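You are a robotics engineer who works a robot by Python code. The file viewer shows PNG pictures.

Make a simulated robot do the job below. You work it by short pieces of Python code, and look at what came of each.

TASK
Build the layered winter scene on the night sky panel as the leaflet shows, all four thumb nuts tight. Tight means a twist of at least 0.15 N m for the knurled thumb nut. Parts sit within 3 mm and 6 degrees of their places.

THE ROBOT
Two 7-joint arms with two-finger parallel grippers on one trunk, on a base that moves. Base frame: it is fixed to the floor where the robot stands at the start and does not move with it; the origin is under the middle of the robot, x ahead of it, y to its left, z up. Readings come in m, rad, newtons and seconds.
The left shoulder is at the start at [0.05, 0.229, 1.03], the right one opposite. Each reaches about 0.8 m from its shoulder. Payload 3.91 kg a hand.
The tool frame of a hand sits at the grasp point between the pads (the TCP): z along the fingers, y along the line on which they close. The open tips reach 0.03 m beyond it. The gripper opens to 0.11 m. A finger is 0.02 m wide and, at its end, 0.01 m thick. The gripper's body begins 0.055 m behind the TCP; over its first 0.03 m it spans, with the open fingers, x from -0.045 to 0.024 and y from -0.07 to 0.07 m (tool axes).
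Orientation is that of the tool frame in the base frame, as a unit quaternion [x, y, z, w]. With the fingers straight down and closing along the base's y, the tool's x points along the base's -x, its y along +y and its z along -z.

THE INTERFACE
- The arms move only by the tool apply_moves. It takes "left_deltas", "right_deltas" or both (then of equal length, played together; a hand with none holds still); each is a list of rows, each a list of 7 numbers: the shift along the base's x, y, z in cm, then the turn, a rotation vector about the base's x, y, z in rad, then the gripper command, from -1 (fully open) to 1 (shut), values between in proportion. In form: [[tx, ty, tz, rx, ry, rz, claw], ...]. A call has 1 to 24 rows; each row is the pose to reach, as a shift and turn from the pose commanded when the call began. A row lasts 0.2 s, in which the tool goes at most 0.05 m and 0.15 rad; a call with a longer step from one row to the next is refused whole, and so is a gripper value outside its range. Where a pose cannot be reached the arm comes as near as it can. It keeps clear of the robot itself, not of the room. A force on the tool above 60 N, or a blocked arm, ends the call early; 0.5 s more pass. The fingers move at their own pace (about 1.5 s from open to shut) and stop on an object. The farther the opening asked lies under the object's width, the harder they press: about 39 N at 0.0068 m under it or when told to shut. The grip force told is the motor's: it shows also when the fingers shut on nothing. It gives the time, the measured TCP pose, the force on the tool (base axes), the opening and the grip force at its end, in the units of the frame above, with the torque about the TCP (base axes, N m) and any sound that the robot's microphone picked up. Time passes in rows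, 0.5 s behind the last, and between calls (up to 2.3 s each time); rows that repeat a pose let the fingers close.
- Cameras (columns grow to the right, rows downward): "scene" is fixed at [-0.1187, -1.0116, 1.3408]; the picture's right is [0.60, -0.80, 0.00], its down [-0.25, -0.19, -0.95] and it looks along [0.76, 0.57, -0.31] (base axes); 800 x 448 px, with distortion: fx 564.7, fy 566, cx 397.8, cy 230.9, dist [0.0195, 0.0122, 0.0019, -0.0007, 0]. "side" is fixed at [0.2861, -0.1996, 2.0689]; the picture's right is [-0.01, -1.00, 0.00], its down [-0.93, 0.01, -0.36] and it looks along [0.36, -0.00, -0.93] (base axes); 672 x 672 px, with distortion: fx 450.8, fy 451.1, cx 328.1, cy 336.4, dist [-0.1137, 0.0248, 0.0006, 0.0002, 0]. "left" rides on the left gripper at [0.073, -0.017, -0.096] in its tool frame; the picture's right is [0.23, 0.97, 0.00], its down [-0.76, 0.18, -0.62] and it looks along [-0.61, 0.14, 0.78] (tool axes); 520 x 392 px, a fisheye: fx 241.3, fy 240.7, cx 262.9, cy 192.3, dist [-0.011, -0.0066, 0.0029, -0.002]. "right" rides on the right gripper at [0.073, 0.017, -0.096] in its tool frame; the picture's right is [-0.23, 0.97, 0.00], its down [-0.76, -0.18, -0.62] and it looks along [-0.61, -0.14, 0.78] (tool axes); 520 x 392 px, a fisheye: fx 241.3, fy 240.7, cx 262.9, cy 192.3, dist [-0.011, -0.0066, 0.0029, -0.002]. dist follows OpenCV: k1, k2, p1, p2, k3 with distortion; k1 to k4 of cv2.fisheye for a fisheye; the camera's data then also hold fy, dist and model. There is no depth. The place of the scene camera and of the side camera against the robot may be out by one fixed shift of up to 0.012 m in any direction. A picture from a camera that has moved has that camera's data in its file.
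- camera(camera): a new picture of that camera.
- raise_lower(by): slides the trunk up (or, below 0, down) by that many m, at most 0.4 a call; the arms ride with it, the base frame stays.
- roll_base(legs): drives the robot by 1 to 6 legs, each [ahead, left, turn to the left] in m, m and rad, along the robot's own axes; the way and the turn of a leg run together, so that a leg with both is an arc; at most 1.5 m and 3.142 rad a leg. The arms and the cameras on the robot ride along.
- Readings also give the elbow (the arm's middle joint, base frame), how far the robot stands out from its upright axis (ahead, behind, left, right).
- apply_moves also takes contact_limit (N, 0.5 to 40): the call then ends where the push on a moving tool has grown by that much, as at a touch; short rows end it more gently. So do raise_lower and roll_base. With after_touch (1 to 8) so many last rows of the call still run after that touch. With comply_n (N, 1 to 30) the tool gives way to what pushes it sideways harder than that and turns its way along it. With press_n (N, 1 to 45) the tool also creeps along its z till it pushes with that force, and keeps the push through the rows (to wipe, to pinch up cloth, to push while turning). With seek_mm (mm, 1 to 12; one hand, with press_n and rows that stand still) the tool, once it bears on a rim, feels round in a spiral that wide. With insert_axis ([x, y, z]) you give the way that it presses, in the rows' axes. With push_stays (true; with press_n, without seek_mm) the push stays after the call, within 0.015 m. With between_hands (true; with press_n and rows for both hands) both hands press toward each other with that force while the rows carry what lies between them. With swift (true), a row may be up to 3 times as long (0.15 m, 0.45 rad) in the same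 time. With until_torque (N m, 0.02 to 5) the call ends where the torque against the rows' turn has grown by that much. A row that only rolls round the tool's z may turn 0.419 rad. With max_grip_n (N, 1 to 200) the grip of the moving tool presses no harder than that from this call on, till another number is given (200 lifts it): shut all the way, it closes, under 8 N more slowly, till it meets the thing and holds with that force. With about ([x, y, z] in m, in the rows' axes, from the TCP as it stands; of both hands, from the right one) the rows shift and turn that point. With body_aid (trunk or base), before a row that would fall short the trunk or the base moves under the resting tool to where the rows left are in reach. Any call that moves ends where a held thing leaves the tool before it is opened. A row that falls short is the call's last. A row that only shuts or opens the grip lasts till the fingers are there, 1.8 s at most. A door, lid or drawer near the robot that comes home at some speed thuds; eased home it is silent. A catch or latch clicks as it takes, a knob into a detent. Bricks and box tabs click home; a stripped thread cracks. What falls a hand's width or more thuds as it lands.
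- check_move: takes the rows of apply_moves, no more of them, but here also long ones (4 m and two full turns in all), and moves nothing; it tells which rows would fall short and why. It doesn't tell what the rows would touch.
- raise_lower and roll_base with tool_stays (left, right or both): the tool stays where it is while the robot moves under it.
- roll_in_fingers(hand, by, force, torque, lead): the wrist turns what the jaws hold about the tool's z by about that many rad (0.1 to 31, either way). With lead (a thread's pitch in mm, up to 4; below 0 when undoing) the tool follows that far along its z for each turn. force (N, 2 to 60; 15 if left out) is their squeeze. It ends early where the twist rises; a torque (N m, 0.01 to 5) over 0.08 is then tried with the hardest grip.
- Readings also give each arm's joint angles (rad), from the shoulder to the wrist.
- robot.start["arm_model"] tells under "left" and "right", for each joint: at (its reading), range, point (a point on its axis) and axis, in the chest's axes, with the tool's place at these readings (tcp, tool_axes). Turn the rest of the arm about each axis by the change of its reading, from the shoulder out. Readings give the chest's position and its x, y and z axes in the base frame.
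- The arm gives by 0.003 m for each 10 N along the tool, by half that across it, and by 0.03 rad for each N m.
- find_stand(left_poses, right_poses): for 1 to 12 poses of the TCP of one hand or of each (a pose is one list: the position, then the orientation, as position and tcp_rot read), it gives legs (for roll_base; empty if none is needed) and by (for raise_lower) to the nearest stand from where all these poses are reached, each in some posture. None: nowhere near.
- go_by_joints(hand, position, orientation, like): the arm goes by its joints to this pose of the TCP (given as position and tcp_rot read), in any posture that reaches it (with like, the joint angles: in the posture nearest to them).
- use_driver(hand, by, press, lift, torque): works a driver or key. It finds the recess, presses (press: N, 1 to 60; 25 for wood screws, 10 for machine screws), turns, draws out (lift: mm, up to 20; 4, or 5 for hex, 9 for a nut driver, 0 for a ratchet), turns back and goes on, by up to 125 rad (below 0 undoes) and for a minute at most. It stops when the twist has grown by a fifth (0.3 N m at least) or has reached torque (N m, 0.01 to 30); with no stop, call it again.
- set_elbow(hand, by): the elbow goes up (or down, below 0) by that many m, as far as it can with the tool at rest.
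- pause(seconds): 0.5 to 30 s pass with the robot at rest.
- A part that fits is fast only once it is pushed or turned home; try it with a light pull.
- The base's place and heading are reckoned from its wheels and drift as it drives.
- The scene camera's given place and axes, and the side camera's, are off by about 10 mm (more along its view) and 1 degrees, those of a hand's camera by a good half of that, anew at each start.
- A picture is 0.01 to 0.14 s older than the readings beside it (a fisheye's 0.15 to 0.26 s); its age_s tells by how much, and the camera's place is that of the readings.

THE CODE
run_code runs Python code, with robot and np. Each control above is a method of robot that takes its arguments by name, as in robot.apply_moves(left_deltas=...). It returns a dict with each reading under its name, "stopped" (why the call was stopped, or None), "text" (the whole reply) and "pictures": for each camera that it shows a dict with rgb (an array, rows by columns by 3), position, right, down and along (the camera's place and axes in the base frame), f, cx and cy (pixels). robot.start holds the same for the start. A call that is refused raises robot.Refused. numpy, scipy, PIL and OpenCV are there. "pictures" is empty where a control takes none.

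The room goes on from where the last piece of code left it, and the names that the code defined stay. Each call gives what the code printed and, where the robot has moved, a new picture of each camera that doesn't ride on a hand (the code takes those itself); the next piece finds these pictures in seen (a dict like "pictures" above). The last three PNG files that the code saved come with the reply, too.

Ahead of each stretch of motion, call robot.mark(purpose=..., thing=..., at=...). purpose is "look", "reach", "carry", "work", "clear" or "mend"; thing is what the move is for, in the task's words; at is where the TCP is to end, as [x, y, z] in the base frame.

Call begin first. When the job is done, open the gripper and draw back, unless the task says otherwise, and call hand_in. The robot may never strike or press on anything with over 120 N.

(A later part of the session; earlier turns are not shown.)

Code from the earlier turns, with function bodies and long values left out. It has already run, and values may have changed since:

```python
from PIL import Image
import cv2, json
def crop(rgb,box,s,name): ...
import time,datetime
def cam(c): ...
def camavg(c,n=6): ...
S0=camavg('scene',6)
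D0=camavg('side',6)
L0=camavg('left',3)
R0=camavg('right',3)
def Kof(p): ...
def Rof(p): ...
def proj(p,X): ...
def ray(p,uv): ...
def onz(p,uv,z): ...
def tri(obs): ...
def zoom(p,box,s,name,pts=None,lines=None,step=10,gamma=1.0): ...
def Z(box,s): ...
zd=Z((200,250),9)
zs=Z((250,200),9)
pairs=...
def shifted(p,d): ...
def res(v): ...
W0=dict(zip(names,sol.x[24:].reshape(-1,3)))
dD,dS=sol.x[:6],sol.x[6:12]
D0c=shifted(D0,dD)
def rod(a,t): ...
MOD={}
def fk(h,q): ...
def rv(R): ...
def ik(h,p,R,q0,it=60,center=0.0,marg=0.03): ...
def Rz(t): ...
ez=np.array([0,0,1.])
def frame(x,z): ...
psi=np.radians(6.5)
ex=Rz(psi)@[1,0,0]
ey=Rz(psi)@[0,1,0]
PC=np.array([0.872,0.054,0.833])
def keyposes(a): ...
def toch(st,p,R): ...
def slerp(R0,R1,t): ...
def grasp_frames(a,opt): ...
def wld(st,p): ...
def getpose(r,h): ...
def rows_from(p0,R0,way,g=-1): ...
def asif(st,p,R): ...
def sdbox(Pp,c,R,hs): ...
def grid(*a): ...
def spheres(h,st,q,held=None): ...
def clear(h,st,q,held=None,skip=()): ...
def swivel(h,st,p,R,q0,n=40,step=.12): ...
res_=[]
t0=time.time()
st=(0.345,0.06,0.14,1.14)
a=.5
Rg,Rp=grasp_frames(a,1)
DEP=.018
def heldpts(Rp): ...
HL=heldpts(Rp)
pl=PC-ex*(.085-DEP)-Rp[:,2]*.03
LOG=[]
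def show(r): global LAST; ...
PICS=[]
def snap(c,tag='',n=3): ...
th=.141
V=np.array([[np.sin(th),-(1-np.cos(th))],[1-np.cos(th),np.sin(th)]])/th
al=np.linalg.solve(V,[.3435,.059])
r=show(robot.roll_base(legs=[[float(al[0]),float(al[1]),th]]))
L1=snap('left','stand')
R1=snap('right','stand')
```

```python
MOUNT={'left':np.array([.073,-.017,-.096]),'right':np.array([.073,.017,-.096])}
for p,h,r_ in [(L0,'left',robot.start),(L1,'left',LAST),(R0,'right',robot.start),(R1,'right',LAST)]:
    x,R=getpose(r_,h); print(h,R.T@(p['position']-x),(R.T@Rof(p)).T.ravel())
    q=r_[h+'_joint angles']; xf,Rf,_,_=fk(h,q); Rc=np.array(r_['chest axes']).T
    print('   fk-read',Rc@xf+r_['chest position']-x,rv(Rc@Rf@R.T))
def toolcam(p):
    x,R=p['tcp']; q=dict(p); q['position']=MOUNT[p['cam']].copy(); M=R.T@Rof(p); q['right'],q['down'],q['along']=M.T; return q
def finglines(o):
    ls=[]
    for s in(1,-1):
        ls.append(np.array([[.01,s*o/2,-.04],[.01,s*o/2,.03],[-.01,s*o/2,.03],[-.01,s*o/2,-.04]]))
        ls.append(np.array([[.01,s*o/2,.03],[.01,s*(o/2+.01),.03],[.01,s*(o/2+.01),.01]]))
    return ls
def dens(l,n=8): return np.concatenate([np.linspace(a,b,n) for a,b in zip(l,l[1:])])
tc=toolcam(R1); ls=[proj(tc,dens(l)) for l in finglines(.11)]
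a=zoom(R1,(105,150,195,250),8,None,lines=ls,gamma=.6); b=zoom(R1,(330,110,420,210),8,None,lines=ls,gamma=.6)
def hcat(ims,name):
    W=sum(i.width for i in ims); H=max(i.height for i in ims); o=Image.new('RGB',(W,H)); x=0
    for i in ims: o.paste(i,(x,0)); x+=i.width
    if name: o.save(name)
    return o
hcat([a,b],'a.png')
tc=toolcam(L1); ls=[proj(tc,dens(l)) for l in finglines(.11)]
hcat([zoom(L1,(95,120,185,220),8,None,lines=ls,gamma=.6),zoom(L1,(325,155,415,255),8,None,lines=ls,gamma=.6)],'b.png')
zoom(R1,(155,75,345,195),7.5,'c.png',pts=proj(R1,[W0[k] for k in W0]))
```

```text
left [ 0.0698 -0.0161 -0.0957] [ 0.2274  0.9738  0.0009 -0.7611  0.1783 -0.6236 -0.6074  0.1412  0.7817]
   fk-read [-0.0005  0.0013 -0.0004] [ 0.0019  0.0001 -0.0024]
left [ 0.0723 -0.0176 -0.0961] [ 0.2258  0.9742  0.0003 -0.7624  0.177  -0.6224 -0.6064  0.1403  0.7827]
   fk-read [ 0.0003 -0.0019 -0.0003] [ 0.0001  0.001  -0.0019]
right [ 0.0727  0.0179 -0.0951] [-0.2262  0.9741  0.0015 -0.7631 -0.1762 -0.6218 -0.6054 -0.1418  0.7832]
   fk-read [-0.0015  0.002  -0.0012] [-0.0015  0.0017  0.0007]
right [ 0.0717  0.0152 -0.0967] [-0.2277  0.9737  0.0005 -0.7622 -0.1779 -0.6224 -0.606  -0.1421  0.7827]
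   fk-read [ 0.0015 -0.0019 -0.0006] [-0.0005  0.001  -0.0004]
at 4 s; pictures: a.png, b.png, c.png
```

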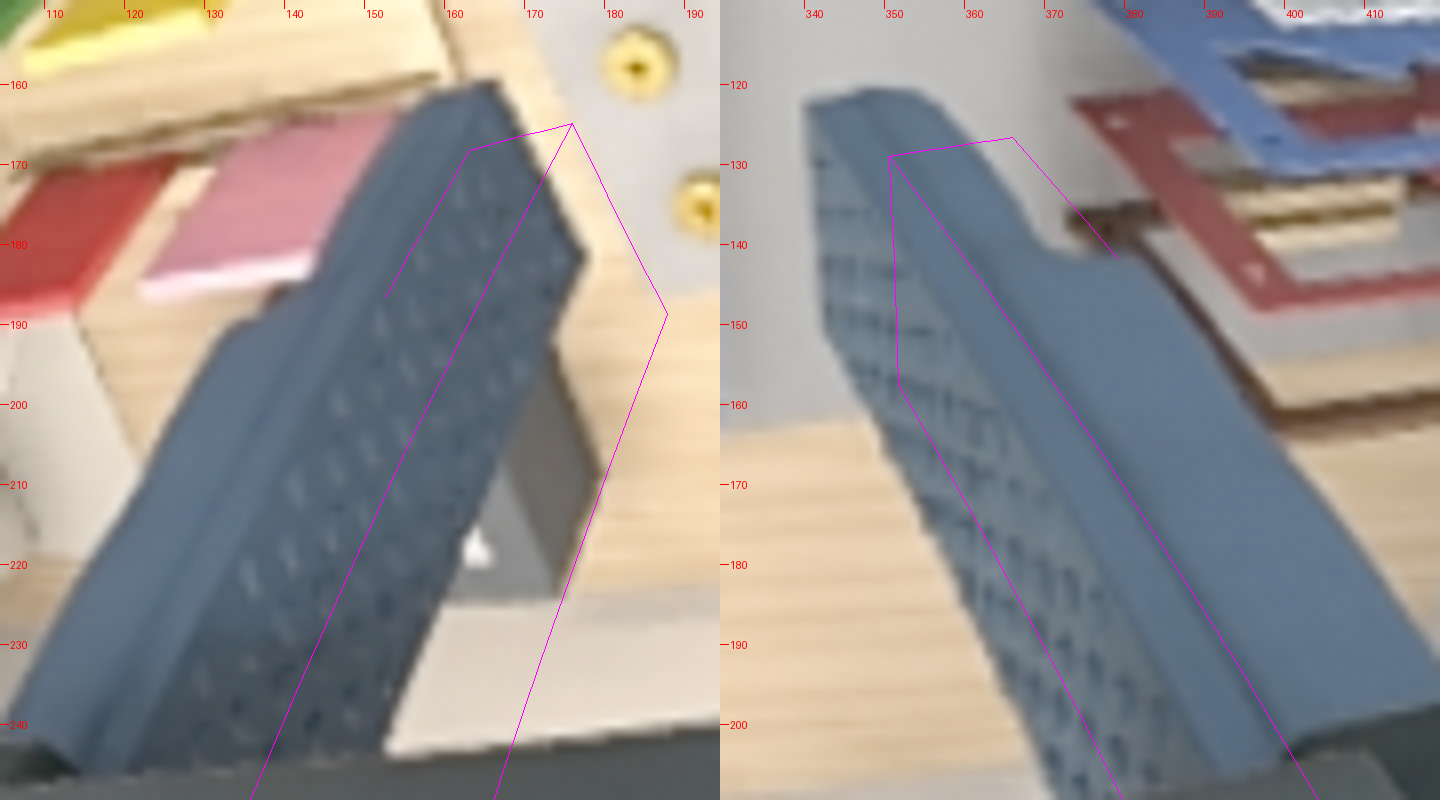

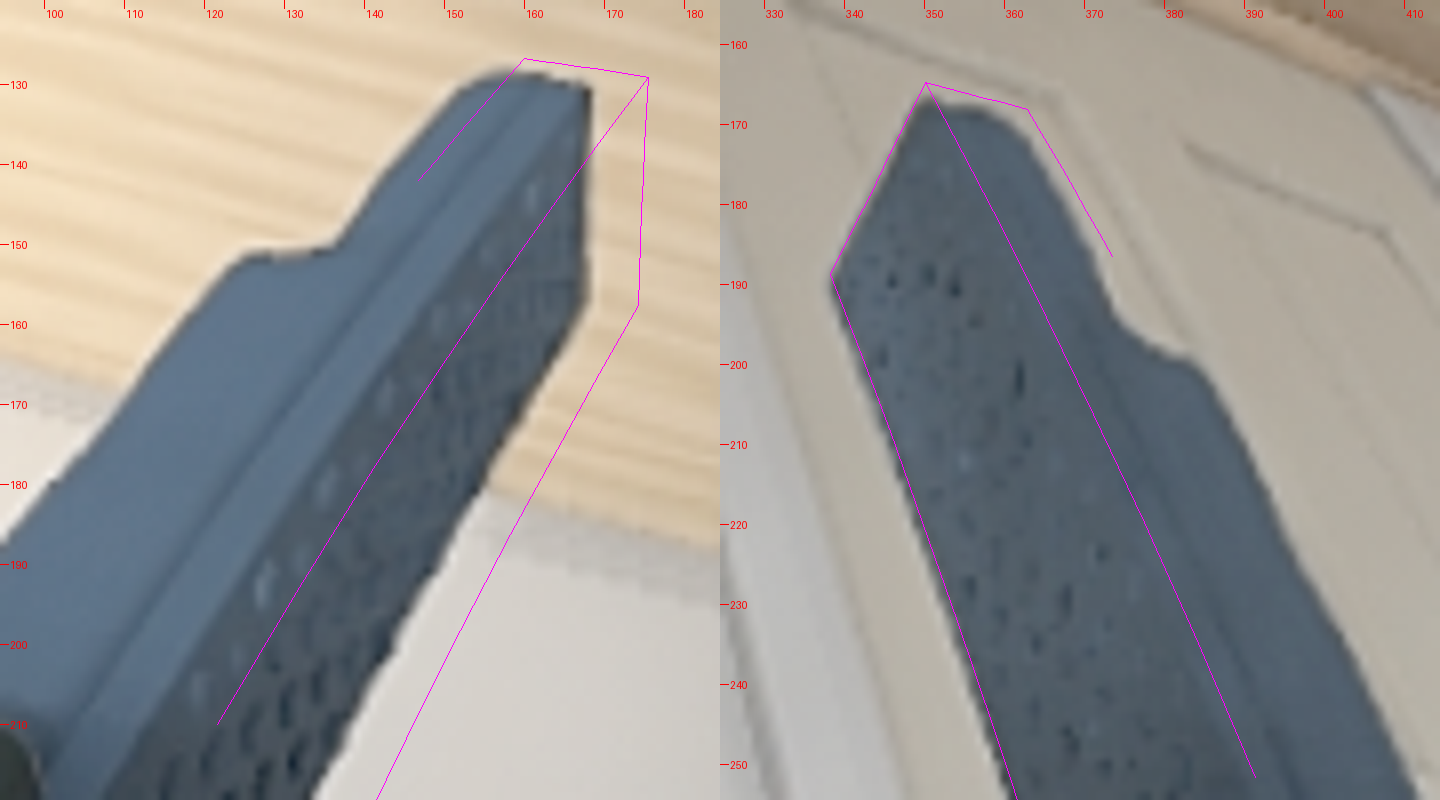

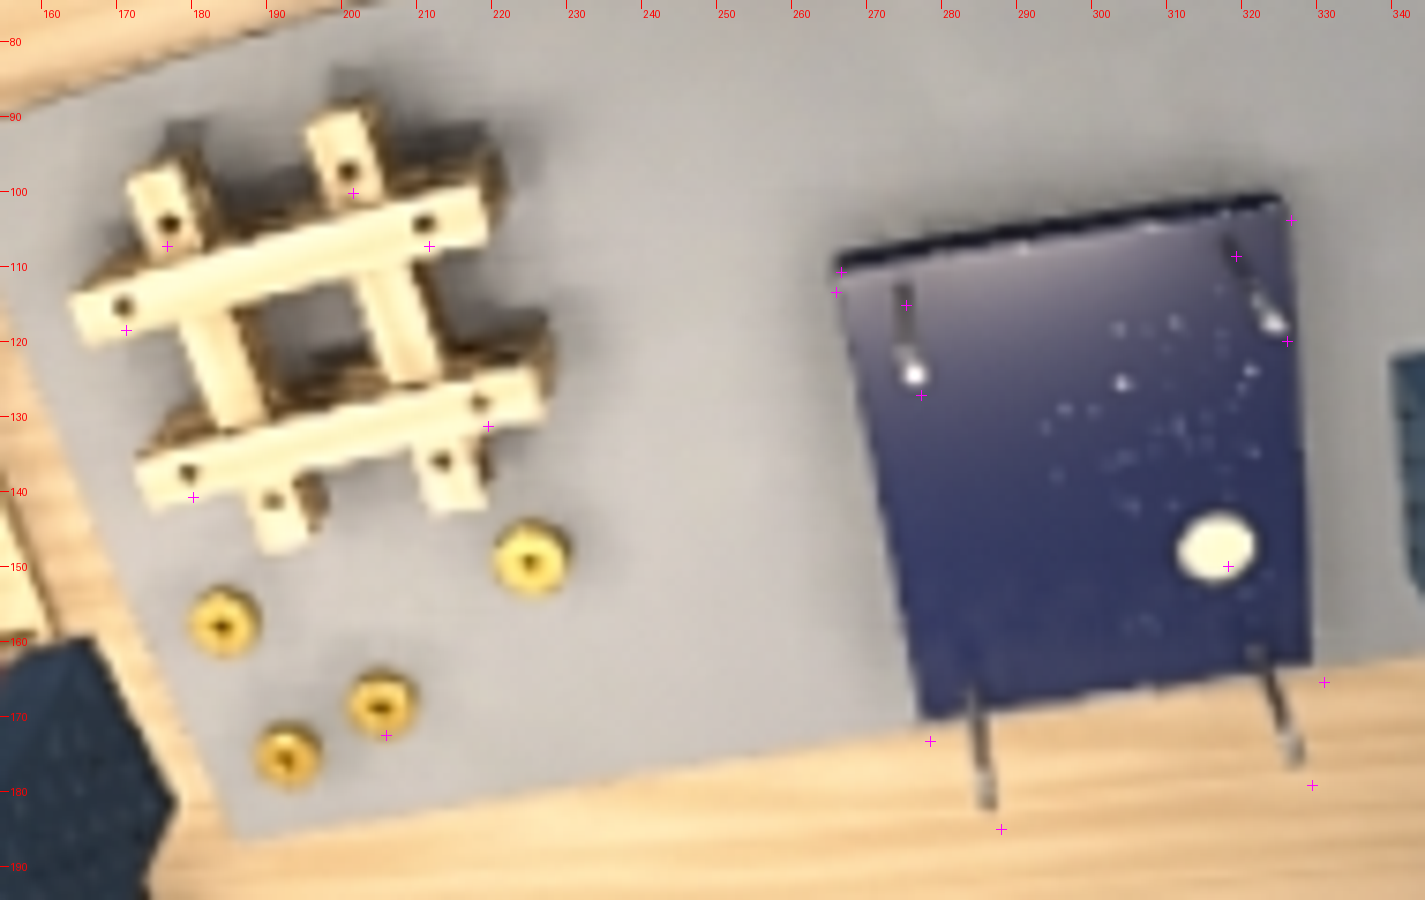

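```python
def orth(M):
    u,s,vt=np.linalg.svd(M); return u@vt
def fused(r,h,pic=None):
    x,R=getpose(r,h); xf,Rf,Pj,_=fk(h,r[h+'_joint angles']); Rc=orth(np.array(r['chest axes']).T)
    xs=[x,Rc@xf+r['chest position']]; Rs=[R,Rc@Rf]
    return x,R
CMD={}; NC={}
for h,p in(('left',L1),('right',R1)):
    x,R=getpose(LAST,h); CMD[h]=[(x+p['position']-R@MOUNT[h])/2,R]; NC[h]=2
GR={'left':-1.,'right':-1.}
def og(o): return float(np.clip(1-2*o/.11,-1,1))
def path(p0,R0,g0,way,vmax=.04,wmax=.125,acc=.45,blend=.03,minrows=1):
    """way: list of (p,R,g[,blend]); smooth rounded path -> list of (p,R,g)"""
    K=[(np.array(p0),R0,g0,0)]+[(np.array(w[0],float),w[1],w[2],w[3] if len(w)>3 else blend) for w in way]
    def ln(a,b): return max(np.linalg.norm(b[0]-a[0])/vmax,np.linalg.norm(rv(b[1]@a[1].T))/wmax,1e-6)
    def mix(a,b,t): return (a[0]+(b[0]-a[0])*t,slerp(a[1],b[1],t),a[2]+(b[2]-a[2])*t)
    D=[K[0][:3]]; cur=K[0][:3]
    for i in range(1,len(K)):
        if i<len(K)-1 and K[i][3]>0:
            b=K[i][3]/vmax; A=mix(K[i],K[i-1],min(.5,b/ln(K[i-1],K[i]))); B=mix(K[i],K[i+1],min(.5,b/ln(K[i],K[i+1])))
            D+=[mix(cur,A,t) for t in np.linspace(0,1,20)[1:]]
            D+=[mix(mix(A,K[i],t),mix(K[i],B,t),t) for t in np.linspace(0,1,16)[1:]]; cur=B
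        else:
            D+=[mix(cur,K[i],t) for t in np.linspace(0,1,20)[1:]]; cur=K[i][:3]
    s=np.r_[0,np.cumsum([ln(a,b) for a,b in zip(D,D[1:])])]; S=s[-1]
    n=max(minrows,1)
    while True:
        v=np.minimum(1,acc*np.minimum(np.arange(1,n+1),np.arange(n,0,-1)))
        if v.sum()>=S: break
        n+=1
    u=np.cumsum(v)/v.sum()*S; out=[]
    for x in u:
        i=min(max(np.searchsorted(s,x),1),len(s)-1); out.append(mix(D[i-1],D[i],min(1,(x-s[i-1])/(s[i]-s[i-1]))))
    return out
def torows(h,seq): 
    p0,R0=CMD[h]; return [[float(v) for v in list((p-p0)*100)+list(rv(R@R0.T))+[np.clip(g,-1,1)]] for p,R,g in seq]
def plan(h,way,**k): return path(CMD[h][0],CMD[h][1],GR[h],way,**k)
def brief(r,hs=('left','right')):
    global LAST
    LAST=r; LOG.append(r); print('t',r['time_s'],'stopped',r['stopped'],'chest z',r['chest position'][2])
    for h in hs:
        x,R=getpose(r,h); print(' ',h,x,'err mm',((x-CMD[h][0])*1e3).round(1),'mrad',(rv(R@CMD[h][1].T)*1e3).round(1),'F',r[h+'_contact_force'],'T',r[h+'_wrist_torque'],'open',r[h+'_opening'],r[h+'_finger_force'],'\n     q',r[h+'_joint angles'],'elb',r[h+'_elbow'])
    known={'time_s','stopped','robot x, y, heading','chest position','text','pictures','chest axes','stands out','trunk travel left (down, up)'}|{h+'_'+k for h in('left','right') for k in('position','contact_force','wrist_torque','opening','finger_force','joint angles','elbow','tcp_rot')}
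    for k in r:
        if k not in known: print('  *',k,r[k])
    return r
def play(left=None,right=None,**kw):
    seqs={h:list(s) for h,s in(('left',left),('right',right)) if s is not None}; n=max(len(s) for s in seqs.values())
    for s in seqs.values(): s+=[s[-1]]*(n-len(s))
    for i in range(0,n,24):
        r=robot.apply_moves(**{h+'_deltas':torows(h,s[i:i+24]) for h,s in seqs.items()},**kw)
        for h,s in seqs.items():
            e=s[min(i+23,n-1)]; GR[h]=e[2]
            if r['stopped'] or any('short' in k for k in r): CMD[h]=list(getpose(r,h)); NC[h]=1
            else: CMD[h]=[np.array(e[0]),e[1]]
        brief(r,list(seqs))
        if r['stopped'] or any('short' in k for k in r): break
    return r
def check(left=None,right=None):
    seqs={h:list(s) for h,s in(('left',left),('right',right)) if s is not None}; n=max(len(s) for s in seqs.values())
    for s in seqs.values(): s+=[s[-1]]*(n-len(s))
    idx=np.unique(np.linspace(0,n-1,min(n,24)).round().astype(int))
    return robot.check_move(**{h+'_deltas':torows(h,[s[i] for i in idx]) for h,s in seqs.items()})['text']
_snap=snap
def snap(c,tag='',n=3):
    p=_snap(c,tag,n)
    if c in CMD: p['cmd']=(CMD[c][0].copy(),CMD[c][1].copy())
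    return p
L1['cmd']=tuple(CMD['left']); R1['cmd']=tuple(CMD['right'])
def down(yaw): return frame(Rz(yaw)@[1,0,0],-ez)   # tool x at this yaw
tgt=np.array([.762,-.19,.955]); Rt=down(psi+np.pi/2)
mid=np.array([.775,-.125,1.075]); Rm=slerp(CMD['right'][1],Rt,.5)
s1=plan('right',[(mid,Rm,og(.06))]); print(len(s1),check(right=plan('right',[(mid,Rm,og(.06)),(tgt,Rt,og(.036))])))
robot.mark(purpose='reach',thing='first spacer',at=[.762,-.19,.878])
play(right=s1); R2=snap('right','mid')
play(right=plan('right',[(tgt,Rt,og(.036))])); R3=snap('right','above spacer')
zoom(R2,(0,0,520,392),2.5,'a.png',step=50); zoom(R3,(0,0,520,392),2.5,'b.png',step=50)
```

```text
8 every row is in reach
t 6.6 stopped None chest z 1.14
  right [ 0.7756 -0.1253  1.0762] err mm [ 0.6 -0.3  1.2] mrad [ 4.6 -1.6 -3.2] F [0.2, -0.2, -0.6] T [0.0, 0.01, -0.01] open 0.0601 0.1 
     q [2.107, 0.988, -1.812, 1.957, -1.222, 1.653, -1.391] elb [0.6208, -0.3818, 1.2352]
  * right joints allow a turn about the tool's z of [4.538, -1.571]
t 8.9 stopped None chest z 1.1387
  right [ 0.761  -0.1913  0.9543] err mm [-1.  -1.3 -0.7] mrad [-1.5  1.3 -0.3] F [-0.1, -0.2, -1.2] T [-0.05, 0.04, 0.01] open 0.0365 0.1 
     q [1.97, 1.227, -2.011, 2.098, -1.487, 1.45, -0.707] elb [0.577, -0.426, 1.18]
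  * right joints allow a turn about the tool's z of [3.665, -2.269]
at 9 s; pictures: scene, side, a.png, b.png
```

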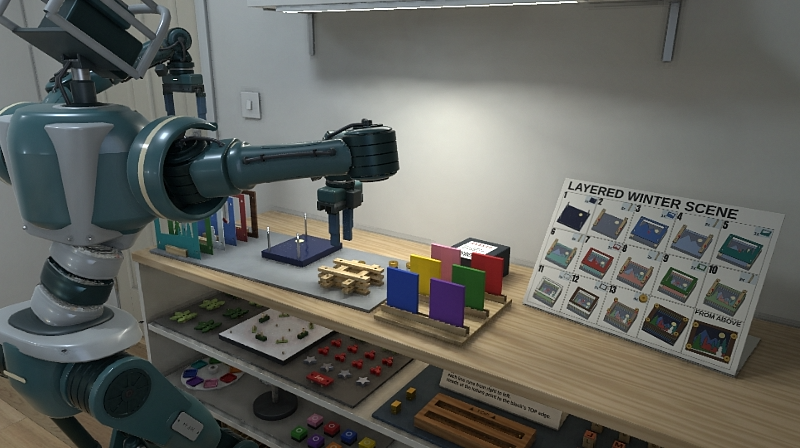

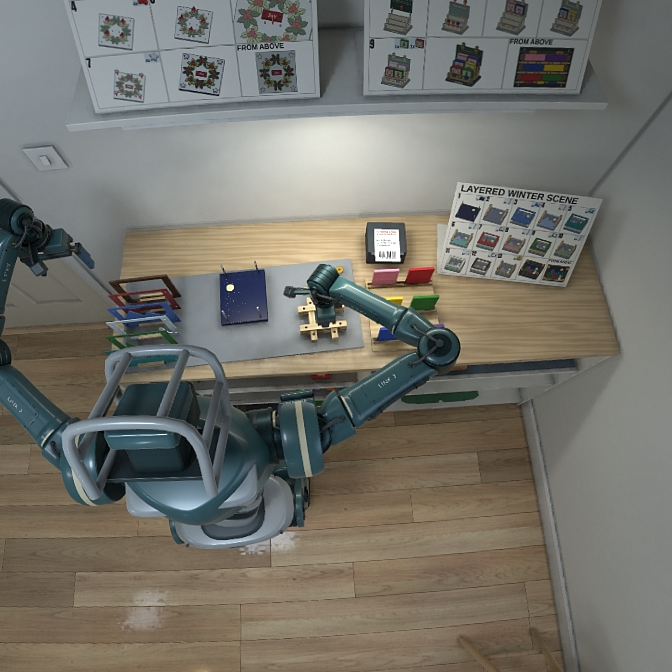

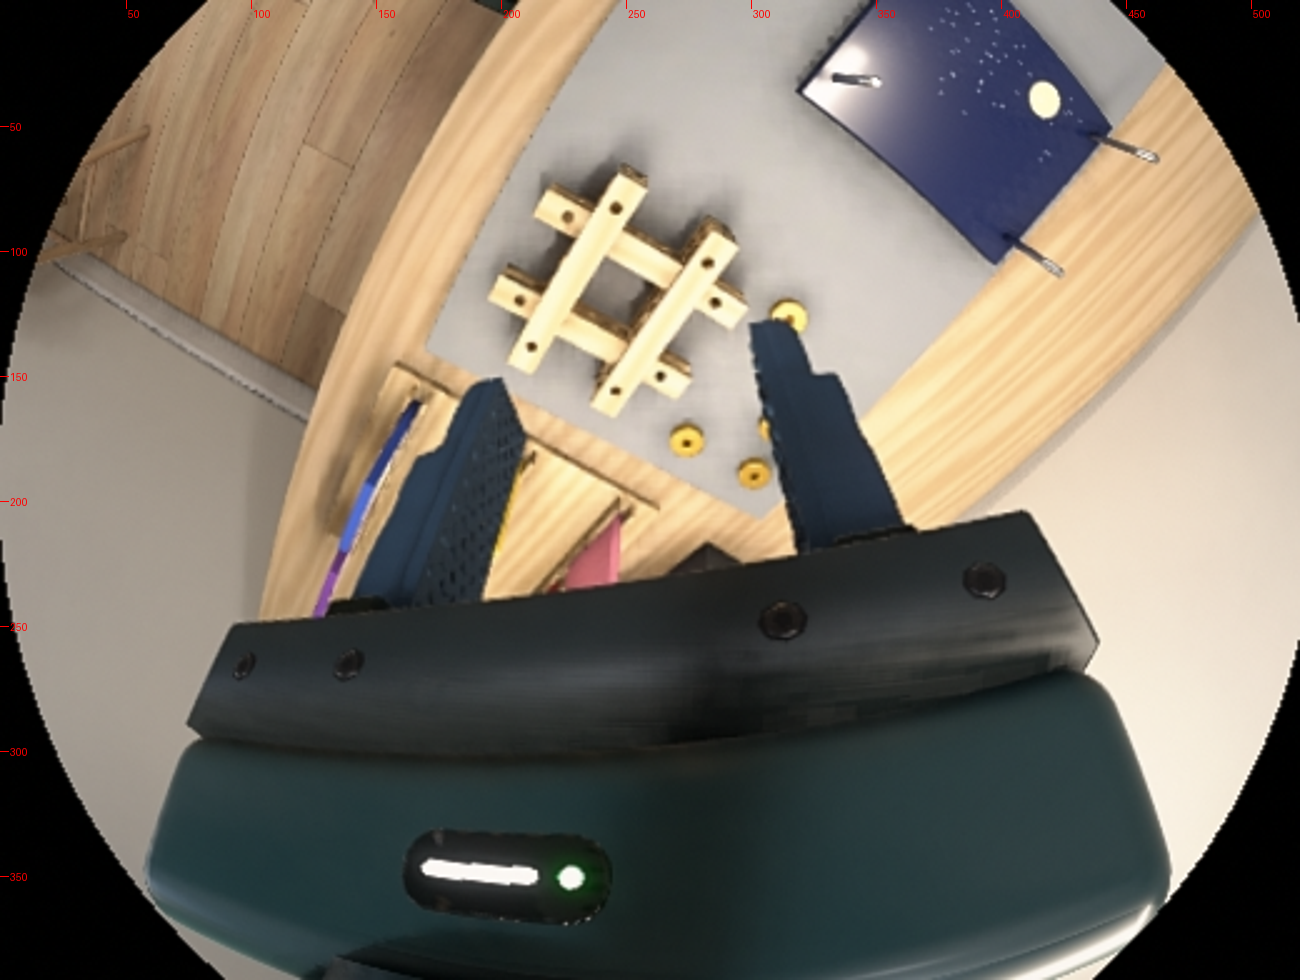

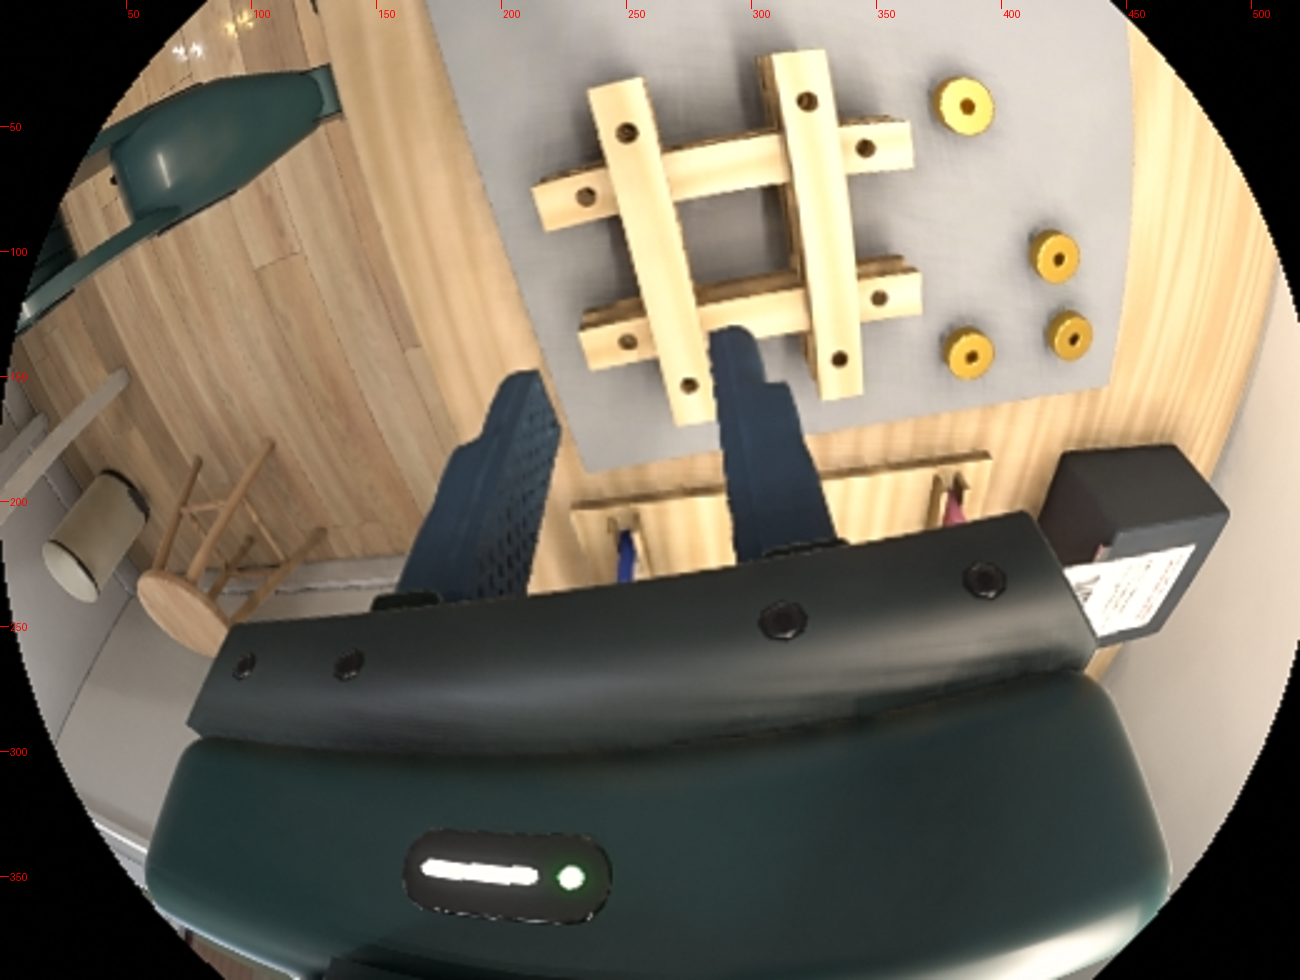

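```python
class FG:
    def __init__(s): s.v={}; s.f={}; s.pr={}
    def var(s,n,x,sig=None,mu=None):
        s.v[n]=np.atleast_1d(np.array(x,float))
        if sig is not None: s.pr[n]=(s.v[n].copy() if mu is None else np.array(mu,float),np.ones(len(s.v[n]))*sig)
    def add(s,key,names,fn,rob=True): s.f[key]=(names,fn,rob)
    def solve(s,free=None,it=8,keys=None,c=2.0):
        fs=[s.f[k] for k in (keys if keys is not None else s.f)]
        if free is None: free=list(dict.fromkeys(n for f in fs for n in f[0]))
        fs=[f for f in fs if any(n in free for n in f[0])]
        off={}; N=0
        for n in free: off[n]=N; N+=len(s.v[n])
        for k in range(it):
            H=np.zeros((N,N)); b=np.zeros(N)
            for n in free:
                if n in s.pr:
                    mu,sg=s.pr[n]; i=np.arange(off[n],off[n]+len(mu)); H[i,i]+=1/sg**2; b[i]-=(s.v[n]-mu)/sg**2
            for names,fn,rob in fs:
                a=[s.v[n] for n in names]; r=np.ravel(fn(*a)); J=[]; idx=[]
                if len(r)==0: continue
                for j,n in enumerate(names):
                    if n not in off: continue
                    for d in range(len(a[j])):
                        a2=list(a); a2[j]=a[j].copy(); a2[j][d]+=1e-6; J.append((np.ravel(fn(*a2))-r)/1e-6); idx.append(off[n]+d)
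                J=np.array(J).T; w=1/(1+(r/c)**2) if (rob and k>0) else np.ones(len(r))
                H[np.ix_(idx,idx)]+=J.T@(J*w[:,None]); b[idx]-=J.T@(w*r)
            d=np.linalg.solve(H+np.eye(N)*1e-3,b)
            for n in free: s.v[n]=s.v[n]+d[off[n]:off[n]+len(s.v[n])]
            if np.abs(d).max()<5e-6 and k>0: break
        C=np.linalg.inv(H+np.eye(N)*1e-3); s.sd={n:np.sqrt(np.diag(C)[off[n]:off[n]+len(s.v[n])]) for n in free}
    def res(s,k): names,fn,_=s.f[k]; return fn(*[s.v[n] for n in names])
def rvm(v): return cv2.Rodrigues(np.array(v,float))[0]
RCAM={'right':orth(np.array([[-.227,.9739,.001],[-.7626,-.177,-.6221],[-.6057,-.142,.783]]).T),'left':orth(np.array([[.2266,.974,.0],[-.7618,.1776,-.623],[-.6069,.1407,.7822]]).T)}
def pj(p,pos,R,X):
    c=(np.atleast_2d(X)-pos)@R; d=p['dist']
    if p['model']=='fisheye':
        r=np.hypot(c[:,0],c[:,1]); th=np.arctan2(r,c[:,2]); t2=th*th; s=th*(1+t2*(d[0]+t2*(d[1]+t2*(d[2]+t2*d[3]))))/np.maximum(r,1e-12); x=c[:,0]*s; y=c[:,1]*s
    else:
        a=c[:,0]/c[:,2]; b=c[:,1]/c[:,2]; r2=a*a+b*b; k=1+d[0]*r2+d[1]*r2**2
        x=a*k+2*d[2]*a*b+d[3]*(r2+2*a*a); y=b*k+d[2]*(r2+2*b*b)+2*d[3]*a*b
    return np.stack([p['f']*x+p['cx'],p['fy']*y+p['cy']],1)
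G=FG()
for h in('left','right'): G.var('he_'+h,np.zeros(6),[.004]*3+[.007]*3)
G.var('he_side',dD,[.01]*3+[.015]*3); G.var('he_scene',dS,[.01]*3+[.015]*3); G.var('none',np.zeros(1),1.)
def reg(p):
    h=p['cam']
    if h in('left','right'):
        x,R=p['tcp']; Rc=Rof(p)@RCAM[h].T; xc=p['position']-R@MOUNT[h]
        xm=(x+xc+p['cmd'][0])/3; Rm=orth(R+Rc+p['cmd'][1]*.5); p['x0'],p['R0']=xm,Rm
        p['pn']='pose%d'%p['id']; G.var(p['pn'],np.zeros(6),[.0006]*3+[.0012]*3)
    else: p['pn']='none'; p['R0']=Rof(p)
    p['vars']=['he_'+h,p['pn']]; return p
def toolpose(p,d=None):
    d=G.v[p['pn']] if d is None else d; return p['x0']+d[:3],rvm(d[3:])@p['R0']
def campose(p,he=None,d=None):
    h=p['cam']; he=G.v['he_'+h] if he is None else he
    if h in('left','right'):
        x,R=toolpose(p,d); return x+R@(MOUNT[h]+he[:3]),R@rvm(he[3:])@RCAM[h]
    return p['position']+he[:3],rvm(he[3:])@p['R0']
def cal(p):
    pos,R=campose(p); q=dict(p); q['position']=pos; q['right'],q['down'],q['along']=R.T; return q
def P_(p,X): return pj(p,*campose(p),np.array(X,float))
def Ptool(p,X,he=None):
    h=p['cam']; he=G.v['he_'+h] if he is None else he; return pj(p,MOUNT[h]+he[:3],rvm(he[3:])@RCAM[h],np.array(X,float))
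D0['cam']='side'; S0['cam']='scene'; D0['id']=-1; S0['id']=-2
for p in(D0,S0,L1,R1,R2,R3): reg(p)
def obs_pt(p,name,uv,sg=.4):
    uv=np.array(uv,float); G.add((p['id'],name),p['vars']+[name],lambda he,d,X:(pj(p,*campose(p,he,d),X)[0]-uv)/sg)
def obs_fing(p,X,uv,sg=.7):
    uv=np.array(uv,float); X=np.array(X,float); G.add((p['id'],'fing',tuple(X)),['he_'+p['cam'],'tip'],lambda he,t:(Ptool(p,X+[np.sign(X[0])*t[0],np.sign(X[1])*t[1],t[2]],he)[0]-uv)/sg)
G.var('tip',np.zeros(3),[.0005,.0004,.0007])
def blob(p,uv,rad,dark=True,ch=None):
    g=p['rgb'].astype(float); g=g.mean(2) if ch is None else g[:,:,ch]; u=np.array(uv,float)
    for i in range(4):
        x0,y0=np.round(u).astype(int); n=int(rad+2); yy,xx=np.mgrid[y0-n:y0+n+1,x0-n:x0+n+1]; w=g[np.clip(yy,0,g.shape[0]-1),np.clip(xx,0,g.shape[1]-1)]*(-1 if dark else 1)
        d=np.hypot(xx-u[0],yy-u[1]); bg=np.median(w[(d>rad-1)&(d<rad+.5)]); pk=w[d<rad].max(); w=np.clip(((w-bg)/(pk-bg+1e-9)-.15)/.5,0,1)*(d<rad); u=np.array([(w*xx).sum(),(w*yy).sum()])/w.sum()
    return u
z25=Z((0,0),2.5); z75=Z((155,75),7.5)
O={'h_NL':[(R1,z75(424,223),3),(R2,z25(616,208),4.5),(R3,z25(627,133),7)],'h_NR':[(R1,z75(123,307),3),(R2,z25(532,346),4.5),(R3,z25(689,385),6)],
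'h_FL':[(R1,z75(480,402),3),(R2,z25(708,262),4.5),(R3,z25(807,101),7)],'h_FR':[(R1,z75(188,473),3),(R2,z25(616,391),4.5),(R3,z25(840,359),6)],
'h2_L':[(R1,z75(349,172),3),(R2,z25(568,216),4.5),(R3,z25(587,196),6)],'h2_R':[(R1,z75(170,224),3),(R2,z25(520,300),4.5),(R3,z25(628,342),6)],
'h2_FL':[(R1,z75(442,461),3),(R2,z25(715,302),4.5),(R3,z25(866,148),6)],'h2_FR':[(R1,z75(273,500),3),(R2,z25(660,376),4),(R3,z25(879,298),6)],
'nut':[(R1,z75(380,706),2.5),(R3,z25(1059,259),4.5)],'nutA':[(R1,z75(530,562),2.5),(R3,z25(968,106),5)],'nutC':[(R1,z75(222,626),2.5),(R2,z25(686,443),3.5),(R3,z25(972,357),4.5)],'nutD':[(R1,z75(287,760),2.5),(R2,z25(754,475),3.5),(R3,z25(1073,340),4.5)]}
for k,o in O.items():
    uvs=[(p,blob(p,uv,rad)) for p,uv,rad in o]; G.var(k,tri(uvs)[0])
    for p,uv in uvs: obs_pt(p,k,uv,.25)
M={'moon':[(R1,blob(R1,z75(1216,546),8,False)),(R2,blob(R2,z25(1044,99),10,False)),(L1,blob(L1,z25(238,197),9,False))],
'pan_NR':[(R1,z75(835,270)),(R2,z25(799,93))],'pan_FR':[(R1,z75(921,720)),(R2,z25(997,267)),(L1,z25(156,248))],'pan_FL':[(R1,z75(1312,664)),(R2,z25(1113,127)),(L1,z25(268,256))],'pan_NL':[(R1,z75(1288,207)),(L1,z25(279,60))],
'postNR':[(R1,z75(914,374)),(R2,z25(877,81))],'postNL':[(R1,z75(1274,323)),(L1,z25(207,83))],'postFR':[(R1,z75(989,802)),(R2,z25(1060,272)),(L1,z25(124,266))],'postFL':[(R1,z75(1295,760)),(R2,z25(1155,158)),(L1,z25(206,274))]}
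for k,o in M.items():
    G.var(k,W0[k])
    for p,uv in o: obs_pt(p,k,uv,.25 if k=='moon' else .6)
for k,(a,b) in pairs.items():
    if k in G.v: obs_pt(D0,k,zd(*a),.35); obs_pt(S0,k,zs(*b),.35)
for k,a in {'nutA':(943,364),'nutC':(1284,327),'nutD':(1253,175),'h2_FL':(993,475),'h2_FR':(1171,455)}.items(): obs_pt(D0,k,zd(*a),.35)
obs_fing(R1,[.01,-.055,.03],(166.75,159.5)); obs_fing(R1,[-.01,-.055,.03],(178,181.75)); obs_fing(R1,[.01,.055,.03],(339.9,122.25)); obs_fing(R1,[-.01,.055,.03],(342.4,150.75))
obs_fing(L1,[.01,-.055,.03],(168.4,130.6)); obs_fing(L1,[-.01,-.055,.03],(168.0,157.3)); obs_fing(L1,[.01,.055,.03],(349.9,167.0)); obs_fing(L1,[-.01,.055,.03],(338.2,190.3))
obs_fing(R2,[.01,-.03,.03],z25(501,377)); obs_fing(R2,[-.01,-.03,.03],z25(526,435)); obs_fing(R2,[.01,.03,.03],z25(750,324))
obs_fing(R3,[.01,-.0182,.03],z25(538,369)); obs_fing(R3,[-.01,-.0182,.03],z25(561,428)); obs_fing(R3,[.01,.0182,.03],z25(710,333))
G.solve(it=12)
for n in G.v:
    if n in G.sd: print(n,G.v[n],(G.sd[n]*1e3).round(1))
print([(k,G.res(k).round(1)) for k in G.f if np.abs(G.res(k)).max()>1.5])
```

```text
he_left [-0.0008  0.003   0.0028  0.0033  0.0035  0.0036] [0.8 0.7 1.  3.3 4.3 3.2]
he_right [-0.003   0.0074 -0.0027  0.0101 -0.0107 -0.0018] [0.7 0.4 1.1 1.9 2.3 2.8]
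he_side [ 0.0016  0.0034 -0.0034 -0.0018  0.0146  0.0022] [5.8 6.5 4.8 4.7 4.8 3.4]
he_scene [-0.0059  0.0034  0.0044 -0.0085 -0.0031 -0.0031] [5.4 5.1 6.5 4.4 5.2 3.5]
none [0.] [999.5]
pose0 [-0.0001 -0.0001  0.     -0.      0.0001 -0.0003] [0.6 0.6 0.6 1.2 1.2 1.2]
pose1 [-0.0003  0.      0.0003 -0.      0.0001 -0.0001] [0.5 0.5 0.6 1.1 1.1 1. ]
pose2 [ 0.0004 -0.0005 -0.0001 -0.0005 -0.0002  0.    ] [0.4 0.4 0.5 1.1 1.1 1. ]
pose3 [ 0.      0.0006 -0.0002  0.0001  0.0002  0.0002] [0.5 0.5 0.5 1.2 1.2 1. ]
tip [-0.0005  0.001   0.    ] [0.2 0.3 0.7]
h_NL [ 0.764  -0.1371  0.8491] [0.5 0.7 1.7]
h_NR [ 0.7751 -0.2361  0.8492] [0.6 1.  1.6]
h_FL [ 0.8234 -0.1305  0.8487] [0.6 0.8 1.8]
h_FR [ 0.8345 -0.2294  0.8492] [0.7 1.  1.7]
h2_L [ 0.7464 -0.1591  0.8411] [0.6 0.7 1.6]
h2_R [ 0.7531 -0.2187  0.841 ] [0.6 0.9 1.6]
h2_FL [ 0.8456 -0.1482  0.8401] [1.1 0.9 3. ]
h2_FR [ 0.8516 -0.2069  0.8421] [1.1 1.3 2.9]
nut [ 0.9482 -0.1953  0.8225] [1.2 1.1 2. ]
nutA [ 0.8954 -0.1307  0.8218] [2.  0.9 4. ]
nutC [ 0.9082 -0.2463  0.8217] [1.4 1.6 2.8]
nutD [ 0.9667 -0.2364  0.8228] [1.8 1.6 2.8]
moon [0.9042 0.0985 0.8281] [1.3 1.  2.1]
pan_NR [ 0.7989 -0.0218  0.8283] [1.  0.9 2. ]
pan_FR [ 0.9675 -0.0036  0.8269] [1.6 1.2 2.3]
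pan_FL [0.9525 0.1352 0.8273] [1.7 1.2 2.4]
pan_NL [0.7845 0.1172 0.8281] [1.3 1.1 2.2]
postNR [0.8069 0.0002 0.8961] [1.  0.9 2. ]
postNL [0.797  0.0995 0.8951] [1.2 1.  2. ]
postFR [0.9554 0.0157 0.8944] [1.5 1.1 2.1]
postFL [0.9456 0.115  0.8946] [1.6 1.2 2.2]
[((3, 'fing', (np.float64(0.01), np.float64(-0.0182), np.float64(0.03))), array([ 3.8, -1.3])), ((3, 'fing', (np.float64(-0.01), np.float64(-0.0182), np.float64(0.03))), array([4.1, 0.6])), ((3, 'fing', (np.float64(0.01), np.float64(0.0182), np.float64(0.03))), array([-6. ,  0.5]))]
at 9 s; pictures: none, as the robot has not moved
```

```python
R3b=snap('right','above spacer again')
print(R3b['position'],R3['position'],R3b['age_s'],np.abs(R3b['rgb'].astype(int)-R3['rgb']).mean())
ls=[Ptool(R3,dens(l)) for l in finglines(.0365)]
hcat([zoom(R3,(180,110,340,250),4.5,None,lines=ls,gamma=.6),zoom(R3b,(180,110,340,250),4.5,None,lines=ls,gamma=.6)],'a.png')
ls=[Ptool(R3,dens(l)) for l in finglines(.06)]
zoom(R2,(150,110,370,250),5,'b.png',lines=ls,gamma=.6)
```

```text
[ 0.7711 -0.1167  1.0504] [ 0.7711 -0.1167  1.0504] 0.261 1.0175775117739403
at 9 s; pictures: a.png, b.png
```

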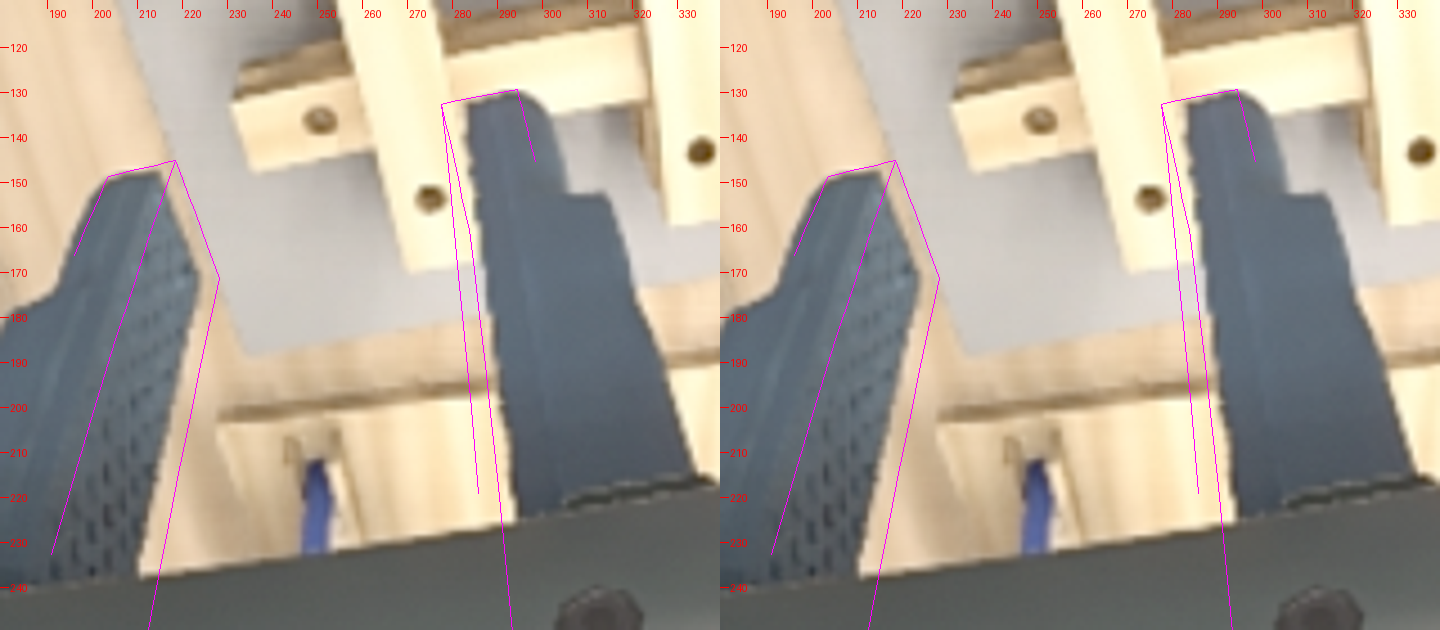

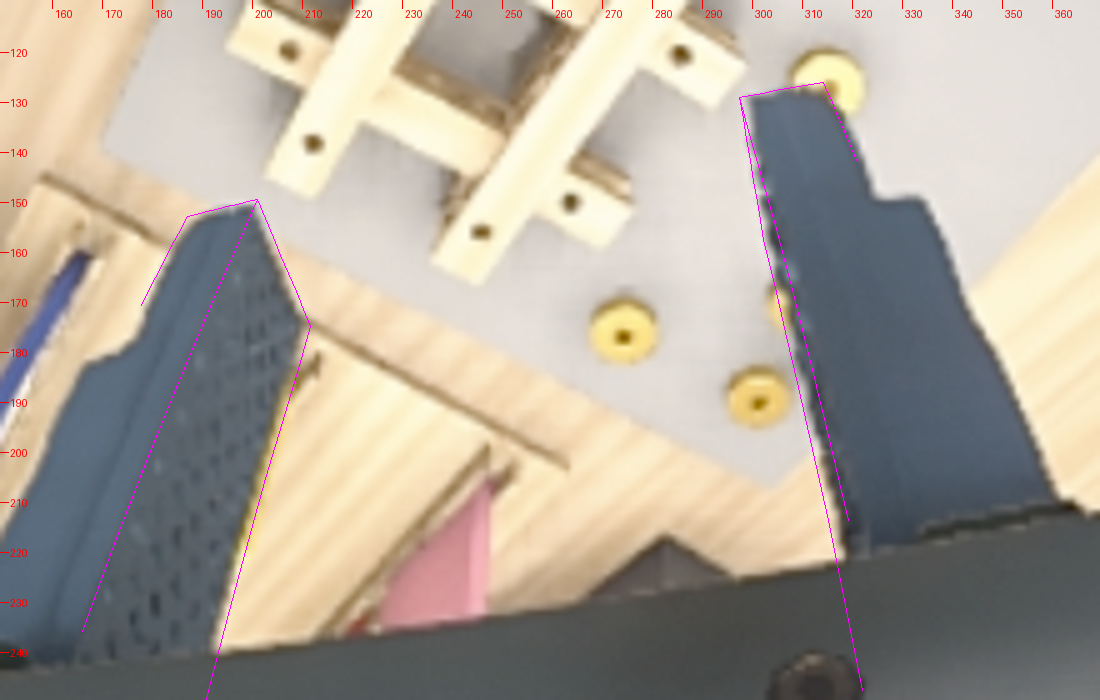

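```python
brief(robot.pause(seconds=0.5),['right'])
R4=snap('right','above spacer settled'); reg(R4)
print(R4['position'],R3['position'],R4['age_s'],np.abs(R4['rgb'].astype(int)-R3['rgb']).mean())
for k in ['h_NL','h_NR','h_FL','h_FR']:
    u=P_(R3,G.v[k])[0]; print(k,blob(R3,u,6),blob(R4,u,6))
ls=[Ptool(R3,dens(l)) for l in finglines(LAST['right_opening'])]
hcat([zoom(R3,(180,110,340,250),4.5,None,lines=ls,gamma=.6),zoom(R4,(180,110,340,250),4.5,None,lines=ls,gamma=.6)],'a.png')
```

```text
t 9.4 stopped None chest z 1.1387
  right [ 0.761  -0.1913  0.9545] err mm [-1.  -1.3 -0.5] mrad [-1.5  1.3 -0.3] F [0.6, 0.2, 0.6] T [-0.02, 0.02, 0.02] open 0.0365 0.1 
     q [1.97, 1.227, -2.011, 2.098, -1.485, 1.45, -0.707] elb [0.577, -0.426, 1.18]
  * left_mean force [0.08, -0.11, -0.08]
  * right_mean force [0.03, 0.07, 0.19]
[ 0.7711 -0.1167  1.0505] [ 0.7711 -0.1167  1.0504] 0.238 2.933979264782836
h_NL [250.3724  52.774 ] [250.4778  52.5783]
h_NR [275.3093 153.6583] [276.5776 153.089 ]
h_FL [322.4705  40.2258] [322.2345  40.0269]
h_FR [335.4523 143.2568] [335.2473 142.8041]
at 9 s; pictures: scene, side, a.png
```

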